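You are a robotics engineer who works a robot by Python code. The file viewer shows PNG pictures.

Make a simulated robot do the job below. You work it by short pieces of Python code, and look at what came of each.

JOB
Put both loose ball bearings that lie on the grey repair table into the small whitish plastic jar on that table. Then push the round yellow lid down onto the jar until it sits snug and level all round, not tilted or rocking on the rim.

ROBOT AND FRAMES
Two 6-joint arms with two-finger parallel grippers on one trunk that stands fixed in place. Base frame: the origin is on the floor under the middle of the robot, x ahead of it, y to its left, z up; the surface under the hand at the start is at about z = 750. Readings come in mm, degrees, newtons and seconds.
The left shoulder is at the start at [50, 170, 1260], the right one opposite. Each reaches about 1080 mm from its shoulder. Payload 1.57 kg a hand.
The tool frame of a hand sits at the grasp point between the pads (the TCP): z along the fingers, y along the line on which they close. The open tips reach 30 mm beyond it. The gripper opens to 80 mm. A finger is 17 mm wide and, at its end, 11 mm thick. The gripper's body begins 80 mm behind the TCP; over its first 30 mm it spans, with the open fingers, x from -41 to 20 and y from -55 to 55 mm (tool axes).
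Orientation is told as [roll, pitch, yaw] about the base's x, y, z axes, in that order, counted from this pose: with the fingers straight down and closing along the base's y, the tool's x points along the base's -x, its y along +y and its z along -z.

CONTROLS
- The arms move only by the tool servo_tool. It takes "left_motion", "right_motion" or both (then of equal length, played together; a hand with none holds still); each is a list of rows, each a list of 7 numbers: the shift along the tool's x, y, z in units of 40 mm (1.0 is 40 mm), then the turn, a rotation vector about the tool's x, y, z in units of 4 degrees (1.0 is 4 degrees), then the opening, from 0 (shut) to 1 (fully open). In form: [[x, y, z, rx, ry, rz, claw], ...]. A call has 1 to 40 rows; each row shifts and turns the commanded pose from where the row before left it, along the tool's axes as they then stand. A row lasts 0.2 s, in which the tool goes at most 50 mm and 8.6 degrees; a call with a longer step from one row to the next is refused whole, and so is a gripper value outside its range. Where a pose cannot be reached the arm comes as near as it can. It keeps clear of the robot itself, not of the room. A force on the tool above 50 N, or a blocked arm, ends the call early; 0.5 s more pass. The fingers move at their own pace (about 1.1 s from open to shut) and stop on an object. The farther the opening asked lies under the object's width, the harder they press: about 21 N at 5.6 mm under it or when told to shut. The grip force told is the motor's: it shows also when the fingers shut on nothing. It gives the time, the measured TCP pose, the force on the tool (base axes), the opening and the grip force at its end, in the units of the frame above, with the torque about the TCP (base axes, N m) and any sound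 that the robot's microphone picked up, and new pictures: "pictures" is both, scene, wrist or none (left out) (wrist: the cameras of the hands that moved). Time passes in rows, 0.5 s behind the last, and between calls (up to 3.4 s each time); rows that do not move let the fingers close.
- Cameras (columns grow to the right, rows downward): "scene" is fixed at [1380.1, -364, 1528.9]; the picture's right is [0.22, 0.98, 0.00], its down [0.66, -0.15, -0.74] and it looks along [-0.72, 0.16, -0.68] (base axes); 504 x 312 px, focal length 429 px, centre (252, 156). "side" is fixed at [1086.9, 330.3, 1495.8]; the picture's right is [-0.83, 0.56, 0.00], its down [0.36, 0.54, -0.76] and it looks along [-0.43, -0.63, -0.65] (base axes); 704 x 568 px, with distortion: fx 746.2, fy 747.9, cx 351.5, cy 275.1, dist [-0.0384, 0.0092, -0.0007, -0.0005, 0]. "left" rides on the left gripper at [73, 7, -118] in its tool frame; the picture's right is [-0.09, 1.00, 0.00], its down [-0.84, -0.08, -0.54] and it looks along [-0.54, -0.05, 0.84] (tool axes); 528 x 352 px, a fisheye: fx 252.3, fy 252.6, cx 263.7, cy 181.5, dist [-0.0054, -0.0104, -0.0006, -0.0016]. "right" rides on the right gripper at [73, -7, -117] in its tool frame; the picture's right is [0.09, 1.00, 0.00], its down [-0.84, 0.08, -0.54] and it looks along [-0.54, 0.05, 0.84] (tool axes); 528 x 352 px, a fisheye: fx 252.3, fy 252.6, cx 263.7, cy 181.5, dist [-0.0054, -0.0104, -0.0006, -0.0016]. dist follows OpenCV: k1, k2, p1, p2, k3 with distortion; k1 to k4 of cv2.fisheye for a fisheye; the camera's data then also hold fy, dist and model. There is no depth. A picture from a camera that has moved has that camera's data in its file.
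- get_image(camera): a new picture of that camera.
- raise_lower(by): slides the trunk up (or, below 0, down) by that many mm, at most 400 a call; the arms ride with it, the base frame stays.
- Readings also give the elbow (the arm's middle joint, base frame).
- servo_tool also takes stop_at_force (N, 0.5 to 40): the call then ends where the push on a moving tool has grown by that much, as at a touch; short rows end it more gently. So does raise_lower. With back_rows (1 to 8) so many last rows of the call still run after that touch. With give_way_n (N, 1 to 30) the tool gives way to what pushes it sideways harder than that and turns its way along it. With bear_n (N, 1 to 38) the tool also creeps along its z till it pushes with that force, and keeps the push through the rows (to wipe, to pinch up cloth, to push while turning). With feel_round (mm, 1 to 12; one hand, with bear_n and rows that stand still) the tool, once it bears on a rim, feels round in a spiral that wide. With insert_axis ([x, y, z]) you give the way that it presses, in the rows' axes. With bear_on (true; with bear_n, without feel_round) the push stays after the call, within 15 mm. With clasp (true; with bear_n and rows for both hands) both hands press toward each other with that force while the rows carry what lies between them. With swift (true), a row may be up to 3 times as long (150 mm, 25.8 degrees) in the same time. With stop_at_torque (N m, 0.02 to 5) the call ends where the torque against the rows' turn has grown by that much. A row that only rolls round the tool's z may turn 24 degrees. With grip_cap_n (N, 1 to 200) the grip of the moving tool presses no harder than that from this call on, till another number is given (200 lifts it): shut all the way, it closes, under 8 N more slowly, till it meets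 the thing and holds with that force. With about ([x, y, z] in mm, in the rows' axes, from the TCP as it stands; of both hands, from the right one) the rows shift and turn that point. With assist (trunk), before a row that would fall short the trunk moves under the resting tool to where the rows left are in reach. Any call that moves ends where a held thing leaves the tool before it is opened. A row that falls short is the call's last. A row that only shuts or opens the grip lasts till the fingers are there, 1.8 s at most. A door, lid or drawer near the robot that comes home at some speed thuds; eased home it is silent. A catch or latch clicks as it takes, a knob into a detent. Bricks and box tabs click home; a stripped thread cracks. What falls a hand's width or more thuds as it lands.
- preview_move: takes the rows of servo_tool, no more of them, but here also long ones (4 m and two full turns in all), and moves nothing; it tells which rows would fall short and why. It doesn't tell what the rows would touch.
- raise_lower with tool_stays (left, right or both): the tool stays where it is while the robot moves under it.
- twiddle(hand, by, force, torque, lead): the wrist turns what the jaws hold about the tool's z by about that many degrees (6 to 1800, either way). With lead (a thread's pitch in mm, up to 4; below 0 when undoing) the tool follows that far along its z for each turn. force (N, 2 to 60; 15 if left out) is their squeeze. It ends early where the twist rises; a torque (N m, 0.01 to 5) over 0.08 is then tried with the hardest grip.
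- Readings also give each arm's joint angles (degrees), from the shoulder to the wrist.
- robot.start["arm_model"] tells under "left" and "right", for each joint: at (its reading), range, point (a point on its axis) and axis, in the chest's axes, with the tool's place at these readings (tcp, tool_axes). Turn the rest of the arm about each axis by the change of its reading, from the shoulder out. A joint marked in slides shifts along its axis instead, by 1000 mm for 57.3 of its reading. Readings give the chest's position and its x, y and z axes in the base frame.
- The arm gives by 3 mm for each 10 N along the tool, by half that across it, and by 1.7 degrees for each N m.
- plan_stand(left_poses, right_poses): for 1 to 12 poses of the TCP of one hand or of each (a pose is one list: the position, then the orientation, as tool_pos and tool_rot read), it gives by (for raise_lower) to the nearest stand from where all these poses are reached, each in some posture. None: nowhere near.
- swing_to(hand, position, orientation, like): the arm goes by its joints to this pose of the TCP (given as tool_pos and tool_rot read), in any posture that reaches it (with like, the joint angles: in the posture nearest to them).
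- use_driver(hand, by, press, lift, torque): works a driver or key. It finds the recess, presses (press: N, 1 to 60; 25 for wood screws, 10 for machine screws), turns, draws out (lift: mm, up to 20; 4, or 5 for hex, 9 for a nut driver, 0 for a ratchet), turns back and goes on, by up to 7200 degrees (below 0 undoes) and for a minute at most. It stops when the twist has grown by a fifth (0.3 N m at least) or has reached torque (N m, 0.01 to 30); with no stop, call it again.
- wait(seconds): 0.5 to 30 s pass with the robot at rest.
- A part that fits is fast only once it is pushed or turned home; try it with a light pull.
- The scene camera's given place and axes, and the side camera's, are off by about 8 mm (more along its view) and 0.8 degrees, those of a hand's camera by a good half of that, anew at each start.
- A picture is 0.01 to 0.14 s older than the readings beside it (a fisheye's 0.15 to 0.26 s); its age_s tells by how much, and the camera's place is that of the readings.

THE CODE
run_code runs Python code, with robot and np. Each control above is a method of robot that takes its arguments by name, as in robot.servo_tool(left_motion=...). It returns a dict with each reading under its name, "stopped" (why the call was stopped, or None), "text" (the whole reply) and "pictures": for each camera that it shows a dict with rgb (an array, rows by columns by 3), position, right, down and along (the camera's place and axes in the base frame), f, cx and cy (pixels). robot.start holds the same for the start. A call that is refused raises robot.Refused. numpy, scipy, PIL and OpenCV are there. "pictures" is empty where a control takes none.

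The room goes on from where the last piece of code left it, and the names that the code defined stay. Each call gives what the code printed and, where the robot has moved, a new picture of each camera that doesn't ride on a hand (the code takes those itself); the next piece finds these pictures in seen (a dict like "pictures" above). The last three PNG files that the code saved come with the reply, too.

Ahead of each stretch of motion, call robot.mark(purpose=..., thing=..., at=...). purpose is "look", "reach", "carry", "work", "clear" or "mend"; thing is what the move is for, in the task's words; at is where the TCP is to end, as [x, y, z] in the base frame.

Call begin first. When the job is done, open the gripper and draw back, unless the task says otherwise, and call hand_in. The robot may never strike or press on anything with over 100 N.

Request:
begin()

```text
The code runs in /workdir/runs/start0.
time_s: 0.0
left_tool_pos: [793.2, 168.1, 1038.9]
left_tool_rot: [-0.1, 0.0, 0.0]
left_wrist_force: [0.3, -0.1, -0.6]
left_moment: [0.01, 0.0, -0.01]
left_width: 80.1
left_finger_force: 0.1
left_joint angles: [0.0, 0.0, 8.9, 10.7, 0.0, -90.0, 0.0]
left_elbow: [694.0, 169.4, 1261.2]
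right_tool_pos: [455.8, -487.7, 1038.8]
right_tool_rot: [-0.1, -0.1, 0.1]
right_wrist_force: [0.0, 0.0, 0.6]
right_moment: [0.03, -0.02, 0.0]
right_width: 80.0
right_finger_force: 0.1
right_joint angles: [38.0, 0.0, 3.2, 3.2, -0.1, -89.9, -38.0]
right_elbow: [375.0, -423.5, 1260.7]
trunk travel left (down, up): [-765.0, 205.0]
chest position: [0.3, -0.1, 1258.8]
chest axes: [[1.0, 0.0002, -0.0005], [-0.0002, 1.0, 0.0004], [0.0005, -0.0004, 1.0]]
at 0 s; pictures: scene, side
```

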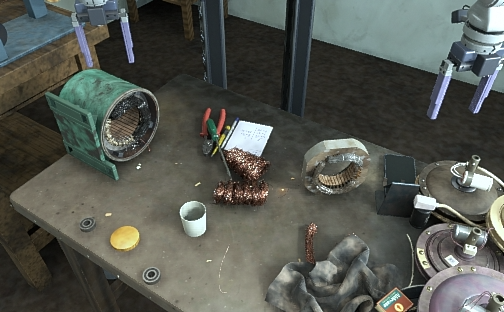

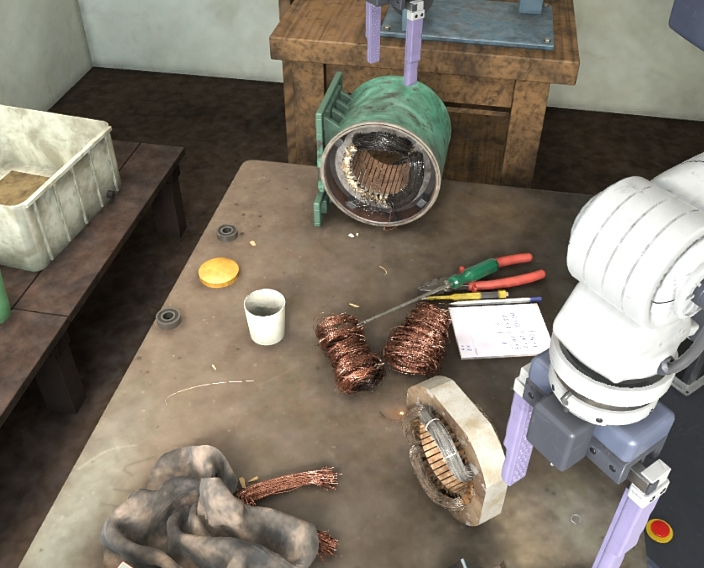

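```python
import numpy as np, cv2
from PIL import Image
print(robot.start.keys())
print(robot.start['arm_model'])
P=robot.start['pictures']
for k,v in P.items():
    print(k,{a:b for a,b in v.items() if a!='rgb'})
def crop(pic,box,s,name):
    im=Image.fromarray(pic['rgb']).crop(box)
    im=im.resize((im.width*s,im.height*s),Image.BICUBIC); im.save(name)
crop(P['scene'],(60,180,240,300),6,'a.png')
crop(P['side'],(140,210,310,360),6,'b.png')
```

```text
dict_keys(['stopped', 'text', 'time_s', 'left_tool_pos', 'left_tool_rot', 'left_wrist_force', 'left_moment', 'left_width', 'left_finger_force', 'left_joint angles', 'left_elbow', 'right_tool_pos', 'right_tool_rot', 'right_wrist_force', 'right_moment', 'right_width', 'right_finger_force', 'right_joint angles', 'right_elbow', 'trunk travel left (down, up)', 'chest position', 'chest axes', 'pictures', 'arm_model'])
{'left': {'at': [0.0, 0.0, 8.89, 10.74, 0.0, -90.01, 0.0], 'range': [[-107.0, 107.0], [0.0, 0.0], [0.0, 14.0], [0.0, 14.0], [-164.0, 164.0], [-115.0, 115.0], [-172.0, 172.0]], 'point': [[49.4, 170.5, -109.4], [49.4, 170.5, 0.6], [484.5, 170.5, 0.8], [692.0, 170.5, 0.9], [692.0, 170.5, 0.9], [792.0, 170.5, 1.0], [792.0, 170.5, -64.0]], 'axis': [[-0.0005, 0.0004, 1.0], [0.0, 0.0, 0.0], [1.0, 0.0, 0.0005], [1.0, 0.0, 0.0005], [-1.0, 0.0, -0.0005], [0.0, -1.0, 0.0004], [-0.0004, 0.0004, 1.0]], 'slides': [False, False, True, True, False, False, False], 'tcp': [792.1, 170.5, -219.0], 'tool_axes': [[-1.0, 0.0, -0.0004], [0.0, 1.0, -0.0004], [0.0004, -0.0004, -1.0]]}, 'right': {'at': [38.01, 0.0, 3.24, 3.24, -0.1, -89.9, -37.97], 'range': [[-107.0, 107.0], [0.0, 0.0], [0.0, 14.0], [0.0, 14.0], [-164.0, 164.0], [-115.0, 115.0], [-172.0, 172.0]], 'point': [[49.4, -169.5, -109.2], [49.4, -169.5, 0.8], [314.5, -376.7, 1.0], [374.9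, -423.8, 1.1], [374.9, -423.8, 1.1], [453.6, -485.4, 1.1], [453.7, -485.6, -63.9]], 'axis': [[0.0005, -0.0004, -1.0], [0.0, 0.0, 0.0], [0.7879, -0.6158, 0.0007], [0.7879, -0.6158, 0.0007], [0.7879, -0.6158, 0.0007], [-0.6158, -0.7879, 0.0018], [0.0007, -0.0029, -1.0]], 'slides': [False, False, True, True, False, False, False], 'tcp': [453.8, -486.0, -218.9], 'tool_axes': [[-1.0, 0.0008, -0.0007], [0.0007, 1.0, -0.0029], [0.0007, -0.0029, -1.0]]}}
scene {'position': array([1380.1, -364. , 1528.9]), 'right': array([0.2168, 0.9762, 0.    ]), 'down': array([ 0.6618, -0.147 , -0.7351]), 'along': array([-0.7177,  0.1594, -0.6779]), 'f': 428.6, 'cx': 252.0, 'cy': 156.0, 'age_s': 0.058}
right {'position': array([ 381.6, -492.9, 1156.8]), 'right': array([-0.0926,  0.9957, -0.0021]), 'down': array([0.8373, 0.079 , 0.541 ]), 'along': array([ 0.5389,  0.0484, -0.841 ]), 'f': 252.3, 'cx': 263.7, 'cy': 181.5, 'fy': 252.6, 'dist': array([-0.0054, -0.0104, -0.0006, -0.0016]), 'model': 'fisheye', 'age_s': 0.23}
left {'position': array([ 719.7,  176.3, 1156.3]), 'right': array([9.040e-02, 9.959e-01, 3.000e-04]), 'down': array([ 0.8378, -0.0762,  0.5406]), 'along': array([ 0.5384, -0.0485, -0.8413]), 'f': 252.3, 'cx': 263.7, 'cy': 181.5, 'fy': 252.6, 'dist': array([-0.0054, -0.0104, -0.0006, -0.0016]), 'model': 'fisheye', 'age_s': 0.205}
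side {'position': array([1086.9,  330.3, 1495.8]), 'right': array([-0.8282,  0.5605,  0.    ]), 'down': array([ 0.3628,  0.536 , -0.7623]), 'along': array([-0.4273, -0.6313, -0.6472]), 'f': 746.2, 'cx': 351.5, 'cy': 275.1, 'fy': 747.9, 'dist': array([-0.0384,  0.0092, -0.0007, -0.0005,  0.    ]), 'model': 'radial', 'age_s': 0.109}
at 0 s; pictures: a.png, b.png
```

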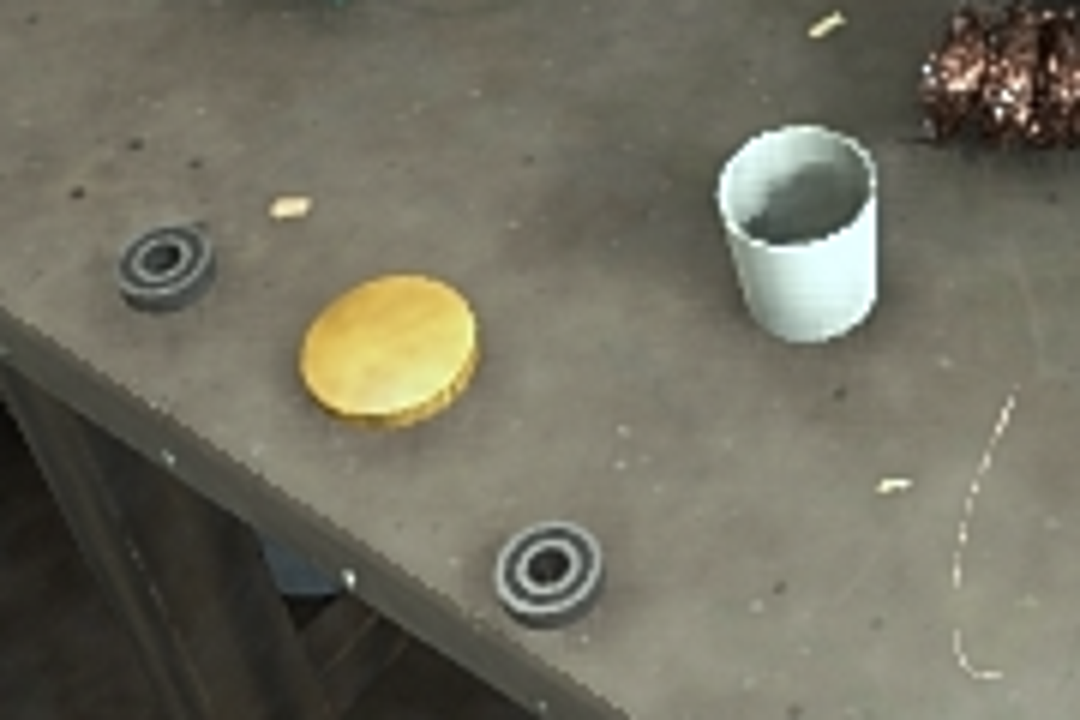

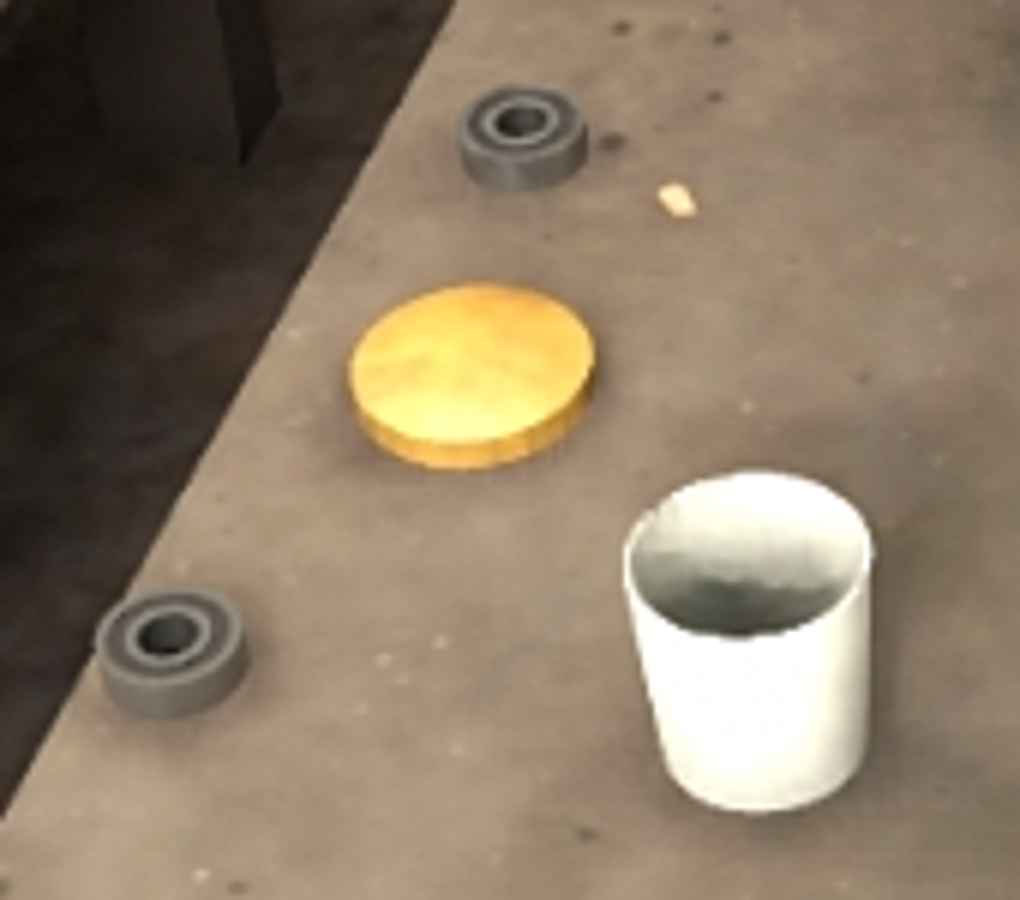

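```python
def KD(p):
    return np.array([[p['f'],0,p['cx']],[0,p.get('fy',p['f']),p['cy']],[0,0,1.]]), np.array(p.get('dist',np.zeros(5)),float)
def RM(p): return np.array([p['right'],p['down'],p['along']]).T
def ray(p,uv):
    K,D=KD(p); pts=np.array(uv,float).reshape(-1,1,2)
    if p.get('model')=='fisheye': n=cv2.fisheye.undistortPoints(pts,K,D)
    else: n=cv2.undistortPoints(pts,K,D)
    n=n.reshape(-1,2); d=np.c_[n,np.ones(len(n))]@RM(p).T
    d/=np.linalg.norm(d,axis=1)[:,None]
    return d if len(d)>1 else d[0]
def proj(p,X):
    K,D=KD(p); Xc=(np.array(X,float).reshape(-1,3)-p['position'])@RM(p)
    if p.get('model')=='fisheye': u=cv2.fisheye.projectPoints(Xc.reshape(-1,1,3),np.zeros(3),np.zeros(3),K,D)[0]
    else: u=cv2.projectPoints(Xc.reshape(-1,1,3),np.zeros(3),np.zeros(3),K,D)[0]
    return u.reshape(-1,2)
def onz(p,uv,z):
    d=ray(p,uv); o=np.array(p['position'])
    return o+d*((z-o[2])/d[...,2])[...,None]
def tri(obs):
    A=np.zeros((3,3));b=np.zeros(3);L=[]
    for p,uv in obs:
        d=ray(p,uv);M=np.eye(3)-np.outer(d,d);A+=M;b+=M@p['position'];L.append((M,p['position']))
    X=np.linalg.solve(A,b)
    return X,[round(float(np.linalg.norm(M@(X-o))),1) for M,o in L]
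sc=lambda u,v:(60+(u+.5)/6-.5,180+(v+.5)/6-.5)
sd=lambda u,v:(140+(u+.5)/6-.5,210+(v+.5)/6-.5)
pts={'b1':(sc(165,259),sd(522,121)),'b2':(sc(548,567),sd(169,635)),'lid':(sc(388,346),sd(472,363)),'jar':(sc(797,185),sd(748,553))}
for k,(a,b) in pts.items():
    print(k,tri([(P['scene'],a),(P['side'],b)]))
    print('   ',onz(P['scene'],a,760 if k!='jar' else 815),onz(P['side'],b,760 if k!='jar' else 815))
for nm,a,b,z in [('b1',(459,125),(585,117),760),('b2',(97,640),(243,630),760),('lid',(350,372),(595,355),760),('jar',(625,560),(872,548),815)]:
    print(nm,np.linalg.norm(onz(P['side'],sd(*a),z)-onz(P['side'],sd(*b),z)))
Image.fromarray(P['right']['rgb']).resize((1056,704),Image.BICUBIC).save('a.png')
Image.fromarray(P['left']['rgb']).resize((1056,704),Image.BICUBIC).save('b.png')
Image.fromarray(P['scene']['rgb']).resize((1512,936),Image.BICUBIC).save('c.png')
```

```text
b1 (array([ 707.22661005, -594.46160918,  763.40798806]), [1.2, 1.2])
    [ 702.7366234  -596.02909745  760.        ] [ 706.66583851 -597.46283743  760.        ]
b2 (array([ 869.27009516, -460.86727422,  760.94961247]), [0.6, 0.6])
    [ 867.89488276 -461.22929237  760.        ] [ 869.59883152 -461.30532976  760.        ]
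lid (array([ 762.84088931, -513.722362  ,  759.39968355]), [1.0, 1.0])
    [ 762.10148186 -514.00326613  760.        ] [ 764.09645448 -512.03947235  760.        ]
jar (array([ 763.37102013, -359.03109072,  810.83734221]), [1.0, 1.0])
    [ 765.63143544 -359.34719395  815.        ] [ 766.39860574 -353.89839847  815.        ]
b1 34.2828592527846
b2 34.595724762877914
lid 62.34486236933395
jar 55.54470991006768
at 0 s; pictures: a.png, b.png, c.png
```

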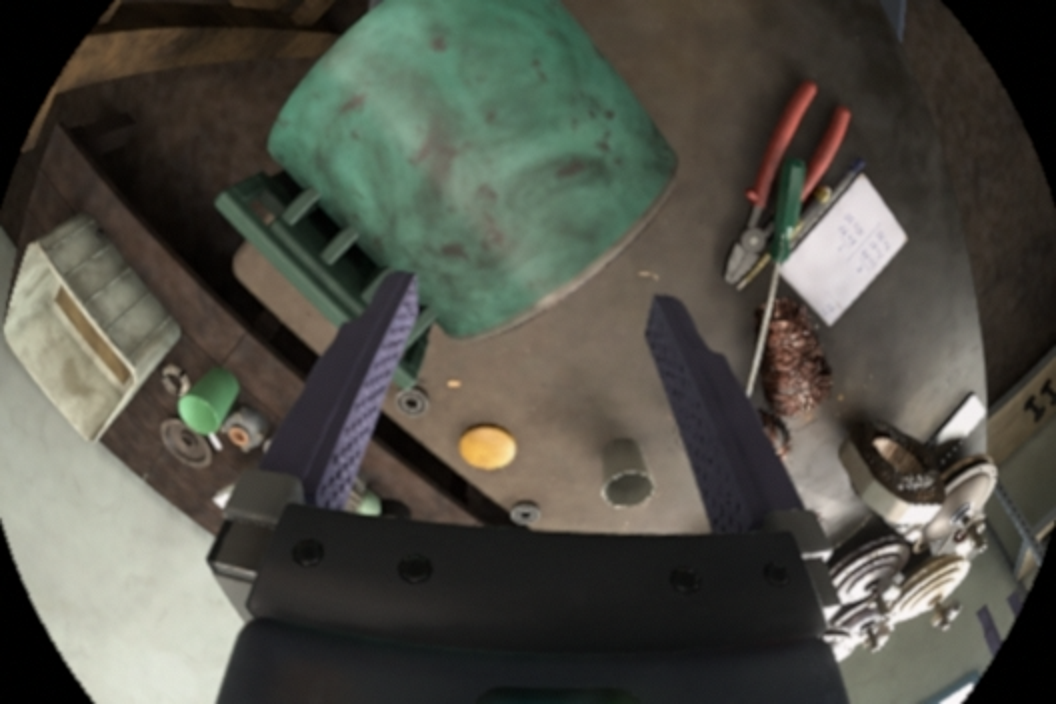

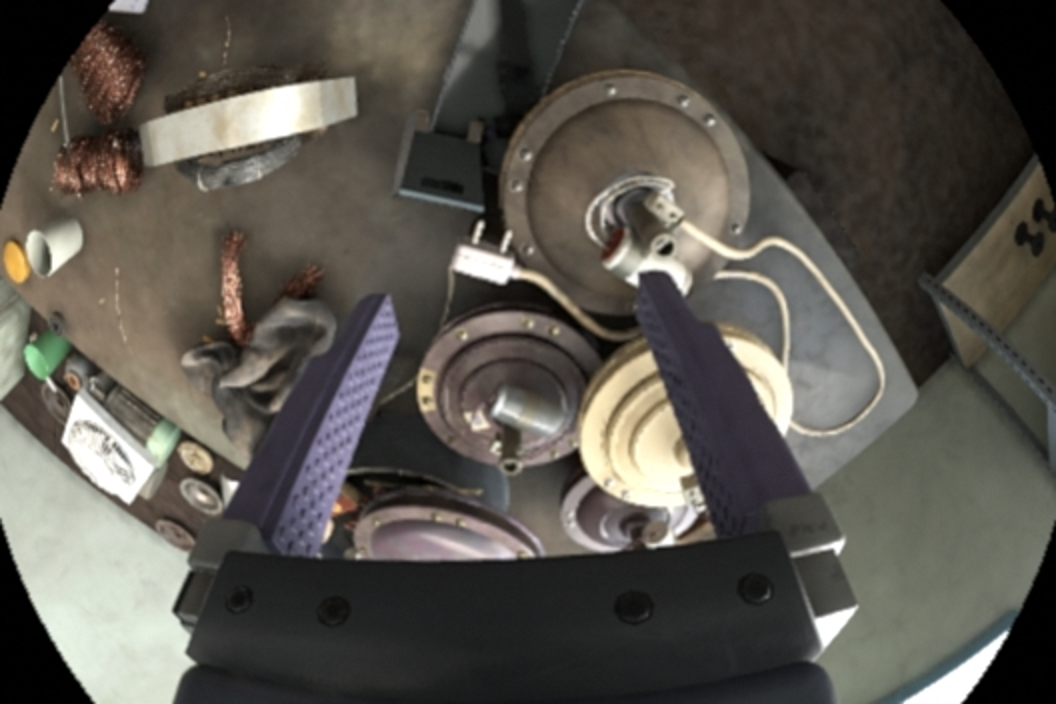

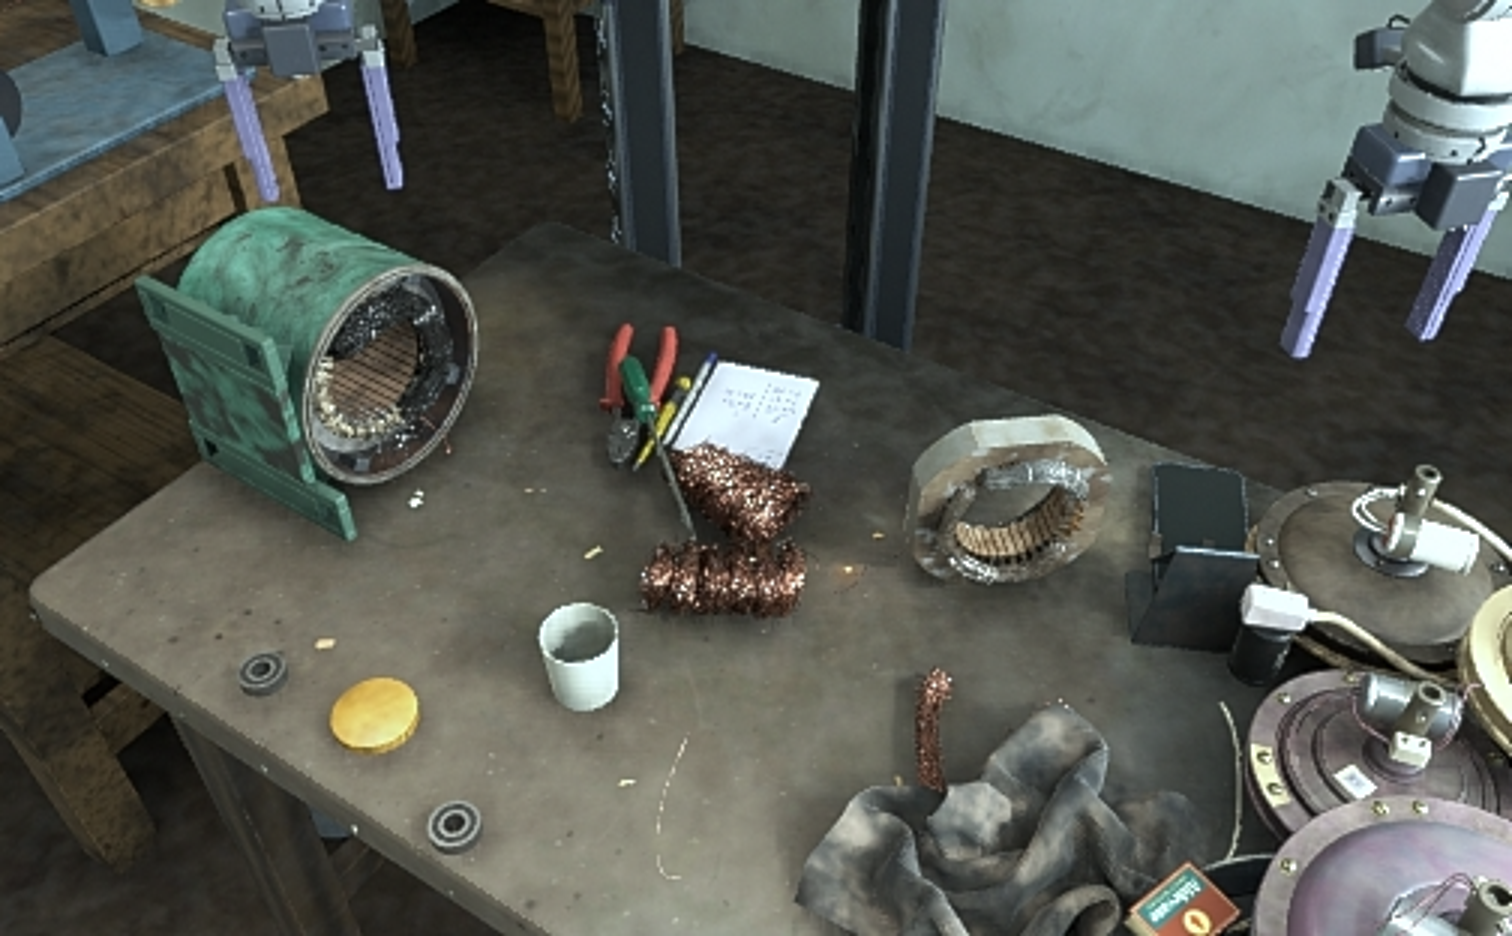

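```python
r=robot.preview_move(right_motion=[[0,0,1,0,0,0,1]]*8); print(r['text'])
r=robot.preview_move(right_motion=[[-250/40,-107/40,0,0,0,0,1],[0,0,250/40,0,0,0,1]]); print(r['text'])
for yaw in (0,-30):
    r=robot.plan_stand(right_poses=[[705,-596,782,0,0,yaw],[869,-461,782,0,0,yaw],[763,-359,850,0,0,yaw]]); print(r if not isinstance(r,dict) else r.get('text'))
r=robot.plan_stand(right_poses=[[705,-596,782,0,0,0]]); print(r)
```

```text
right hand would fall short: row 1, 2, 3, 4, 5, 6, 7, 8 (row 1: the arm can't take that pose from this posture; short by 39.0 mm and 0.0 degrees; no clear posture reaches the last pose from here; with assist the robot looks for a place from which the rows are in reach)
right hand would fall short: row 2 (row 2: the arm can't take that pose from this posture; short by 251.0 mm and 0.0 degrees; the last pose is in reach with the trunk moved by -250.0 mm; with assist the robot looks for a place from which the rows are in reach)
by: None
by: None
{'stopped': None, 'text': 'by: None', 'by': None, 'pictures': {}}
at 0 s; pictures: scene, side
```

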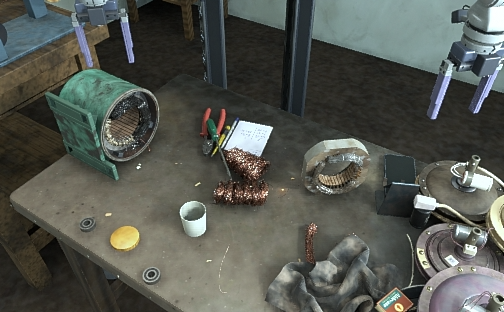

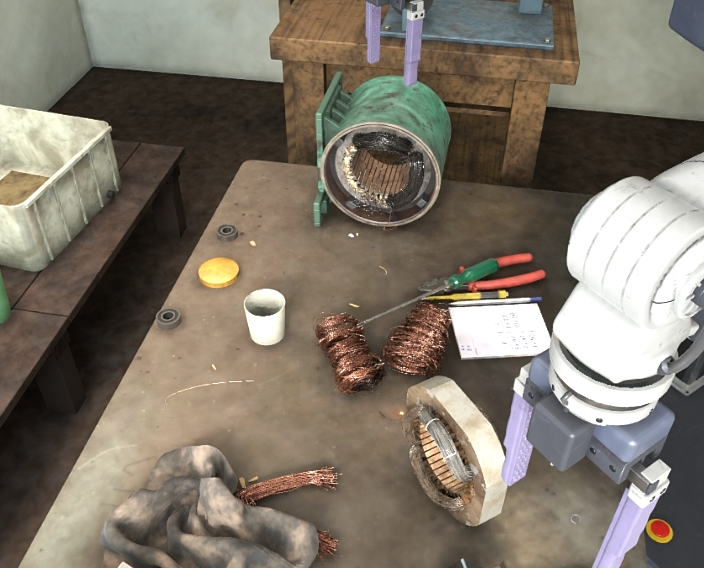

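```python
crop(P['scene'],(30,0,210,200),5,'a.png')
crop(P['side'],(290,0,490,240),4,'b.png')
crop(P['side'],(400,100,704,568),2,'c.png')
for z in (782,790,800,789,779,839,1039):
    print(z,robot.plan_stand(right_poses=[[705,-596,z,0,0,0]])['by'],robot.plan_stand(right_poses=[[869,-461,z,0,0,0]])['by'],robot.plan_stand(right_poses=[[763,-359,z,0,0,0]])['by'])
```

```text
782 None None None
790 None None None
800 None None None
789 None None None
779 None None None
839 -200.0 None -200.0
1039 0.0 None 0.0
at 0 s; pictures: scene, side, a.png, b.png, c.png
```

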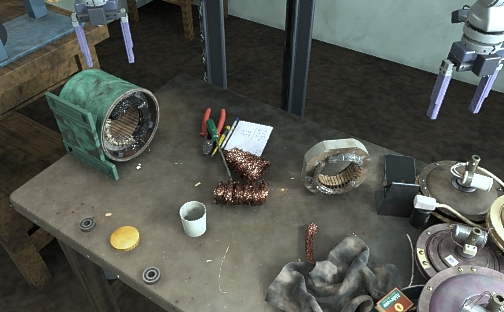

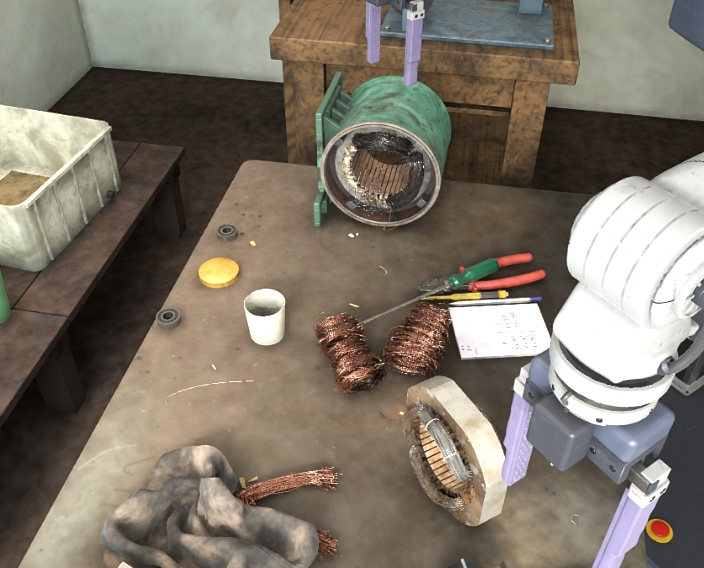

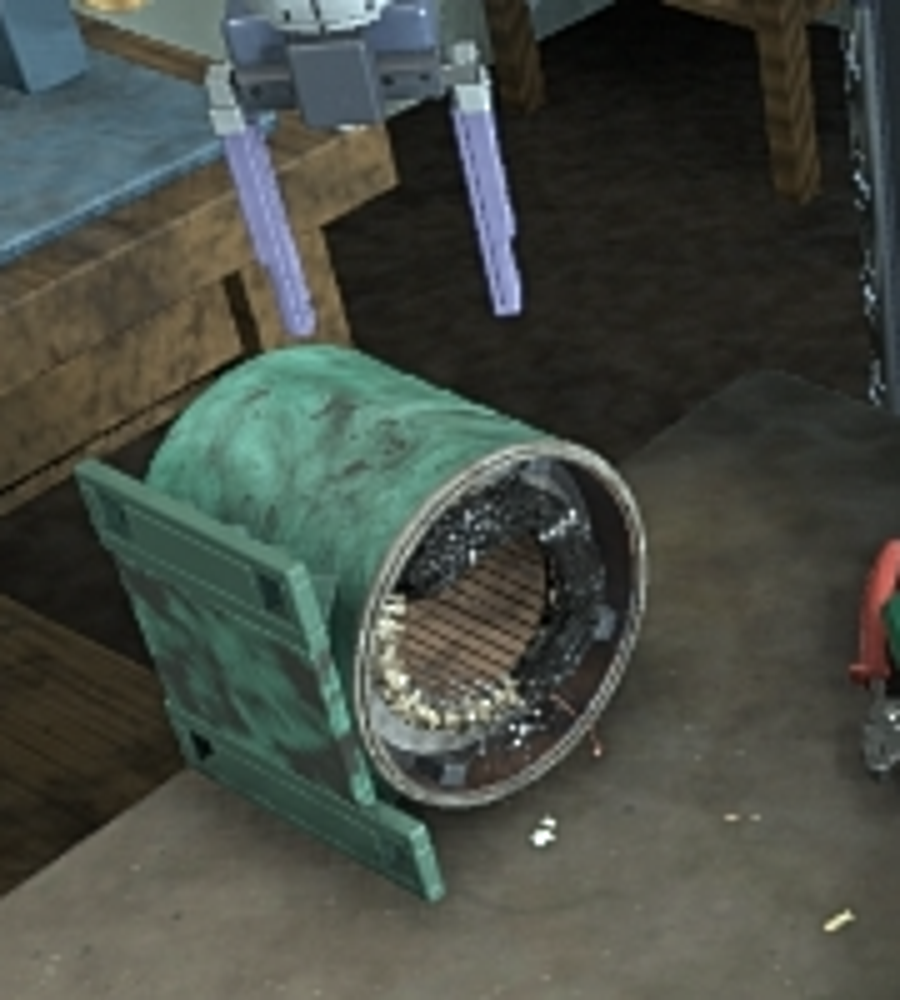

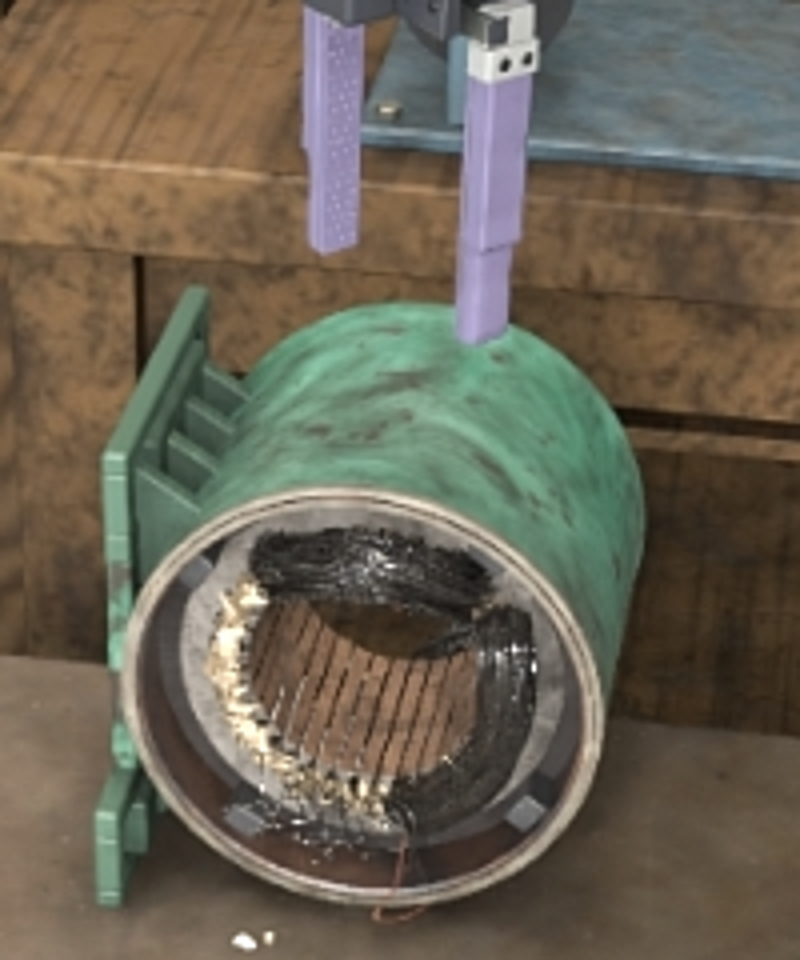

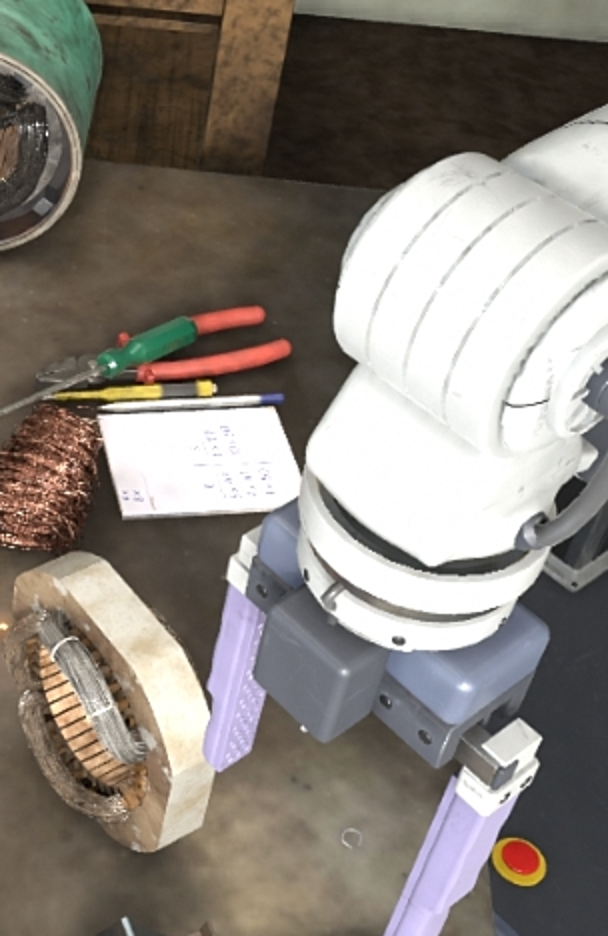

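```python
from scipy.optimize import least_squares
from scipy.spatial.transform import Rotation as Ro
s5=lambda u,v:(30+(u+.5)/5-.5,(v+.5)/5-.5)
s4=lambda u,v:(290+(u+.5)/4-.5,(v+.5)/4-.5)
r2=lambda u,v:((u+.5)/2-.5,(v+.5)/2-.5)
print('foot front bottom',tri([(P['scene'],s5(436,900)),(P['side'],s4(108,905))]))
print('foot top front',tri([(P['scene'],s5(297,565)),(P['side'],s4(115,458))]))
print('foot top back',tri([(P['scene'],s5(86,462)),(P['side'],s4(197,287))]))
print('tips',tri([(P['scene'],s5(300,332)),(P['side'],s4(335,247))]),tri([(P['scene'],s5(508,312)),(P['side'],s4(484,338))]))
A=[s5(*p) for p in [(357,690),(375,590),(420,510),(480,455),(550,440),(620,480),(646,570),(625,670),(560,760),(470,807),(400,790)]]
B=[s4(*p) for p in [(124,680),(160,570),(250,507),(350,488),(470,520),(570,610),(603,720),(560,835),(400,907),(250,870),(160,785)]]
def circ(c,n,r,N=360):
    n=np.array(n,float);n/=np.linalg.norm(n);a=np.cross(n,[0.3,0.1,1] if abs(n[2])<.9 else [0,1,0]);a/=np.linalg.norm(a);b=np.cross(n,a)
    t=np.linspace(0,2*np.pi,N,endpoint=False);return np.array(c)+r*(np.outer(np.cos(t),a)+np.outer(np.sin(t),b))
def res(x):
    n=np.array([np.cos(x[3]),np.sin(x[3]),0]);o=[]
    for p,U in((P['scene'],A),(P['side'],B)):
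        d=ray(p,U);t=((x[:3]-p['position'])@n)/(d@n);X=p['position']+d*t[:,None]
        o+=list(np.linalg.norm(X-x[:3],axis=1)-x[4])
    return o
f=least_squares(res,[500,-480,850,0.8,90]);print(f.x,np.degrees(f.x[3]),np.std(f.fun))
for tgt in [(869,-461),(875,-465),(885,-468)]:
    print(tgt,robot.preview_move(right_motion=[[-(tgt[0]-455.8)/40,(tgt[1]+487.7)/40,0,0,0,0,1]])['text'])
for k,uv in dict(b1=(412,402),lid=(487,447),b2=(525,513),jar=(628,487)).items():
    print(k,onz(P['right'],r2(*uv),812 if k=='jar' else 761))
```

```text
foot front bottom (array([ 572.51190567, -532.60545571,  753.32453862]), [1.2, 1.2])
foot top front (array([ 549.36765588, -552.4414948 ,  946.68241009]), [3.4, 3.4])
foot top back (array([ 444.92516647, -654.59169894,  948.74102438]), [2.5, 2.5])
tips (array([ 456.47972877, -540.58001807, 1011.64717021]), [1.9, 1.9]) (array([ 457.11138607, -447.26843102, 1011.37585126]), [1.2, 1.2])
[ 4.85054199e+02 -4.77075975e+02  8.49102037e+02  7.62531965e-01
  9.74981949e+01] 43.68986336553995 2.209676797920675
(869, -461) every row is in reach
(875, -465) every row is in reach
(885, -468) right hand would fall short: row 1 (row 1: joint 2, 3 at its end (1 is at the shoulder); short by 13.0 mm and 0.0 degrees; no clear posture reaches the last pose from here; with assist the robot looks for a place from which the rows are in reach)
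b1 [ 691.7748297  -581.54075744  761.        ]
lid [ 743.70856133 -503.46892677  761.        ]
b2 [ 847.0335478  -453.90246213  761.        ]
jar [ 739.72139059 -359.36873506  812.        ]
at 0 s; pictures: scene, side
```

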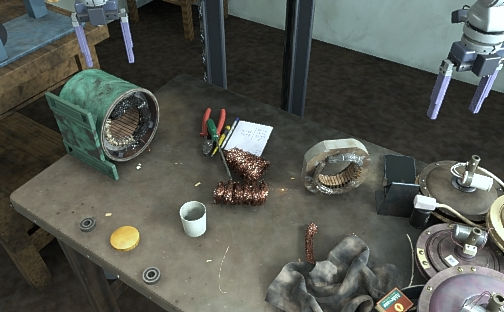

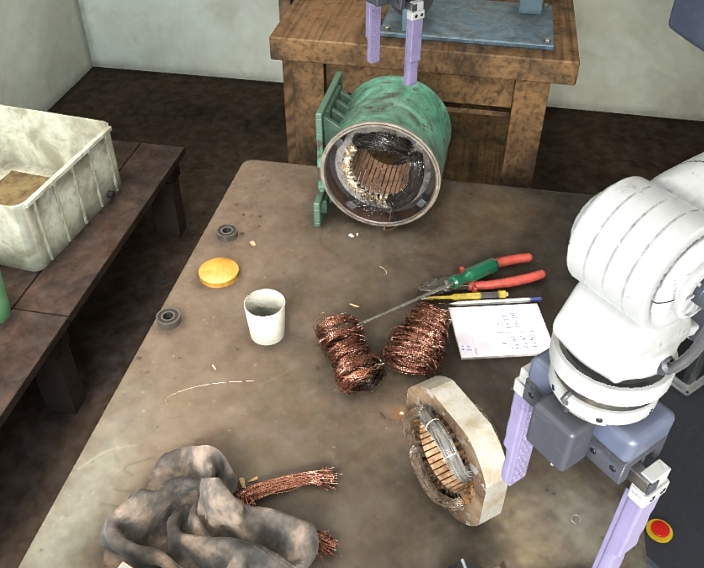

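```python
s3=lambda u,v:((u+.5)/3-.5,(v+.5)/3-.5)
for uv in [(550,222),(905,348),(1280,490),(35,585),(300,765),(570,930)]: print(onz(P['scene'],s3(*uv),750).round())
for uv in [(610,0),(700,90),(820,260),(915,400)]: print('L',onz(P['left'],r2(*uv),750).round())
print('stator top',tri([(P['scene'],s3(1020,425)),(P['left'],r2(260,115))]))
print('phone top',tri([(P['scene'],s3(1215,552)),(P['left'],r2(440,198))]))
print('phone',onz(P['scene'],s3(1155,467),760),onz(P['scene'],s3(1243,470),760))
for tgt in [(470,168),(470,250),(520,300),(560,330)]:
    print(tgt,robot.preview_move(left_motion=[[-(tgt[0]-793.2)/40,(tgt[1]-168.1)/40,0,0,0,0,1]])['text'])
    for z in (750,900):
        print('   ',proj(P['scene'],[*tgt,z]).round(),proj(P['side'],[*tgt,z]).round(),proj(P['left'],[*tgt,z]).round(),proj(P['right'],[*tgt,z]).round())
```

```text
[ 103. -320.  750.]
[414.   1. 750.]
[682. 262. 750.]
[ 564. -785.  750.]
[ 789. -568.  750.]
[ 957. -393.  750.]
L [660. 244. 750.]
L [735. 313. 750.]
L [888. 442. 750.]
L [1081.  648.  750.]
stator top (array([701.9247066 ,   6.57684869, 876.77514905]), [16.0, 16.0])
phone top (array([797.92569934, 114.34955741, 826.27328203]), [4.8, 4.8])
phone [639.75651458 160.67230214 760.        ] [660.19331664 234.67302549 760.        ]
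(470, 168) every row is in reach
    [[361. 119.]] [[716. 499.]] [[244. -93.]] [[509. 146.]]
    [[371.  76.]] [[763. 416.]] [[ 236. -134.]] [[543. 176.]]
(470, 250) every row is in reach
    [[387. 116.]] [[780. 553.]] [[296. -95.]] [[520. 151.]]
    [[398.  72.]] [[839. 471.]] [[ 309. -135.]] [[551. 179.]]
(520, 300) every row is in reach
    [[410. 124.]] [[796. 616.]] [[331. -72.]] [[521. 168.]]
    [[424.  80.]] [[862. 538.]] [[ 360. -108.]] [[549. 196.]]
(560, 330) every row is in reach
    [[427. 131.]] [[801. 664.]] [[352. -51.]] [[519. 180.]]
    [[442.  87.]] [[871. 589.]] [[392. -81.]] [[545. 208.]]
at 0 s; pictures: scene, side
```

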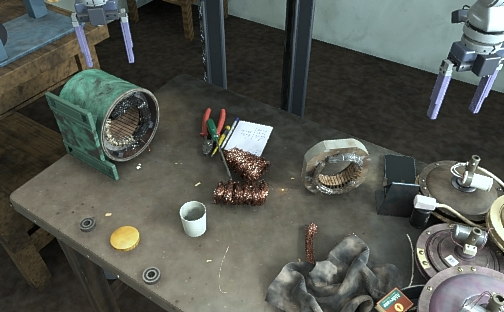

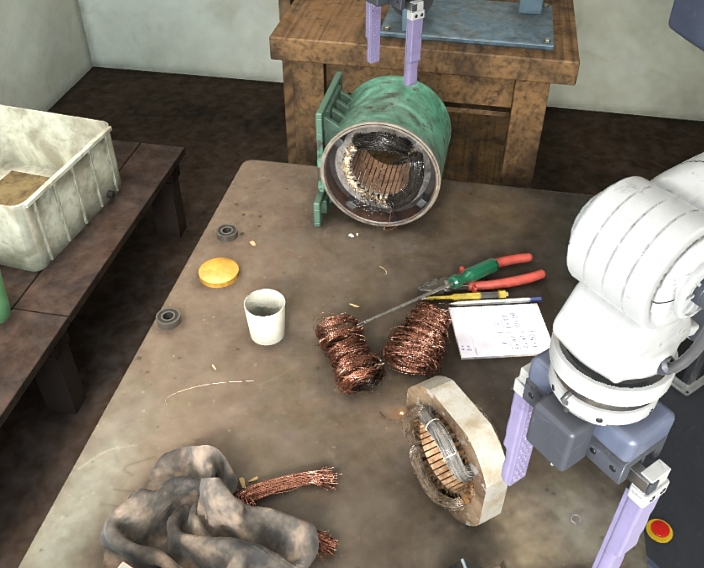

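```python
R0=np.diag([-1.,1,-1])
def Rt(rot): return Ro.from_euler('xyz',rot,degrees=True).as_matrix()@R0
last=robot.start
claw={'left':1.0,'right':1.0}
def show(r,h='right'):
    print('t',r['time_s'],'stop',r['stopped'],r[h+'_tool_pos'],r[h+'_tool_rot'],'F',r[h+'_wrist_force'],'M',r[h+'_moment'],'w',r[h+'_width'],r[h+'_finger_force'],'chest',r['chest position'])
def rows_to(h,xy,n,c=None,rot=None):
    p=np.array(last[h+'_tool_pos']);R=Rt(last[h+'_tool_rot'])
    d=np.array([xy[0]-p[0],xy[1]-p[1],0.])
    rv=np.zeros(3) if rot is None else Ro.from_matrix(R.T@Rt(rot)).as_rotvec()
    t=np.linspace(0,1,n+1);s=(1-np.cos(np.pi*t))/2
    c=claw[h] if c is None else c
    rows=[]
    for i in range(n):
        Ri=R@Ro.from_rotvec(rv*s[i]).as_matrix();ds=s[i+1]-s[i]
        rows.append([*(Ri.T@d*ds/40),*(np.degrees(rv)*ds/4),c])
    return [[float(x) for x in r] for r in rows]
def go(xy,c=None,rot=None,n=None,**k):
    global last
    dist=np.linalg.norm(np.array(xy)-np.array(last['right_tool_pos'][:2]))
    n=n or int(max(2,np.ceil(dist/28)+2))
    last=robot.servo_tool(right_motion=rows_to('right',xy,n,c,rot),**k)
    if c is not None: claw['right']=c
    show(last);return last
def toz(z,**k):
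    global last
    last=robot.raise_lower(by=float(z-last['right_tool_pos'][2]),**k);show(last);return last
views=[]
def snap(name='a.png'):
    r=robot.get_image(camera='right');p=r['pictures']['right']
    p['tp']=np.array(r.get('right_tool_pos',last['right_tool_pos']));p['tr']=np.array(r.get('right_tool_rot',last['right_tool_rot']));p['w']=r.get('right_width',last['right_width'])
    views.append(p)
    Image.fromarray(p['rgb']).resize((1584,1056),Image.BICUBIC).save(name);return p
robot.mark(purpose='reach',thing='first ball bearing',at=[702,-588,782])
n=13
last=robot.servo_tool(left_motion=rows_to('left',(470,200),n),right_motion=rows_to('right',(702,-588),n,0.75));claw['right']=.75
print(last['text'])
snap('a.png')
toz(900);print(last['text'])
snap('b.png')
```

```text
time_s: 3.5
left_tool_pos: [467.9, 202.7, 1039.6]
left_tool_rot: [0.0, 0.1, 0.0]
left_wrist_force: [-0.6, 0.6, -0.1]
left_moment: [0.02, 0.0, -0.02]
left_width: 80.1
left_finger_force: 0.1
left_joint angles: [4.4, 0.0, 0.1, 1.0, 0.0, -90.0, -4.4]
left_elbow: [369.7, 194.9, 1261.6]
right_tool_pos: [700.5, -587.0, 1038.7]
right_tool_rot: [-0.1, -0.1, 0.1]
right_wrist_force: [-0.5, 0.5, -0.1]
right_moment: [0.0, -0.02, -0.01]
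right_width: 60.1
right_finger_force: 0.1
right_joint angles: [32.6, 0.0, 10.7, 10.7, -0.1, -89.9, -32.5]
right_elbow: [620.2, -532.4, 1259.7]
left joints allow a turn about the tool's z of: [160.0, -170.0]
right joints allow a turn about the tool's z of: [200.0, -140.0]
trunk travel left (down, up): [-765.0, 205.0]
chest position: [0.2, -0.3, 1258.8]
chest axes: [[1.0, 0.0, -0.0004], [0.0, 1.0, 0.0005], [0.0004, -0.0005, 1.0]]
t 5.7 stop None [700.6, -586.6, 899.8] [-0.1, -0.1, 0.1] F [1.2, 0.0, -0.1] M [0.02, 0.01, 0.02] w 60.1 0.1 chest [0.1, -1.1, 1120.1]
time_s: 5.7
left_tool_pos: [468.9, 201.1, 899.3]
left_tool_rot: [0.0, 0.1, 0.0]
left_wrist_force: [-0.3, -1.0, -0.8]
left_moment: [-0.01, 0.01, -0.02]
left_width: 80.1
left_finger_force: 0.1
left_joint angles: [4.4, 0.0, 0.1, 1.0, 0.0, -90.0, -4.3]
left_elbow: [370.5, 194.0, 1122.2]
right_tool_pos: [700.6, -586.6, 899.8]
right_tool_rot: [-0.1, -0.1, 0.1]
right_wrist_force: [1.2, 0.0, -0.1]
right_moment: [0.02, 0.01, 0.02]
right_width: 60.1
right_finger_force: 0.1
right_joint angles: [32.6, 0.0, 10.6, 10.6, -0.1, -90.0, -32.5]
right_elbow: [618.6, -531.7, 1123.8]
trunk travel left (down, up): [-626.0, 344.0]
chest position: [0.1, -1.1, 1120.1]
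chest axes: [[1.0, 0.0, -0.0003], [0.0, 1.0, 0.0006], [0.0003, -0.0006, 1.0]]
at 6 s; pictures: scene, side, a.png, b.png
```

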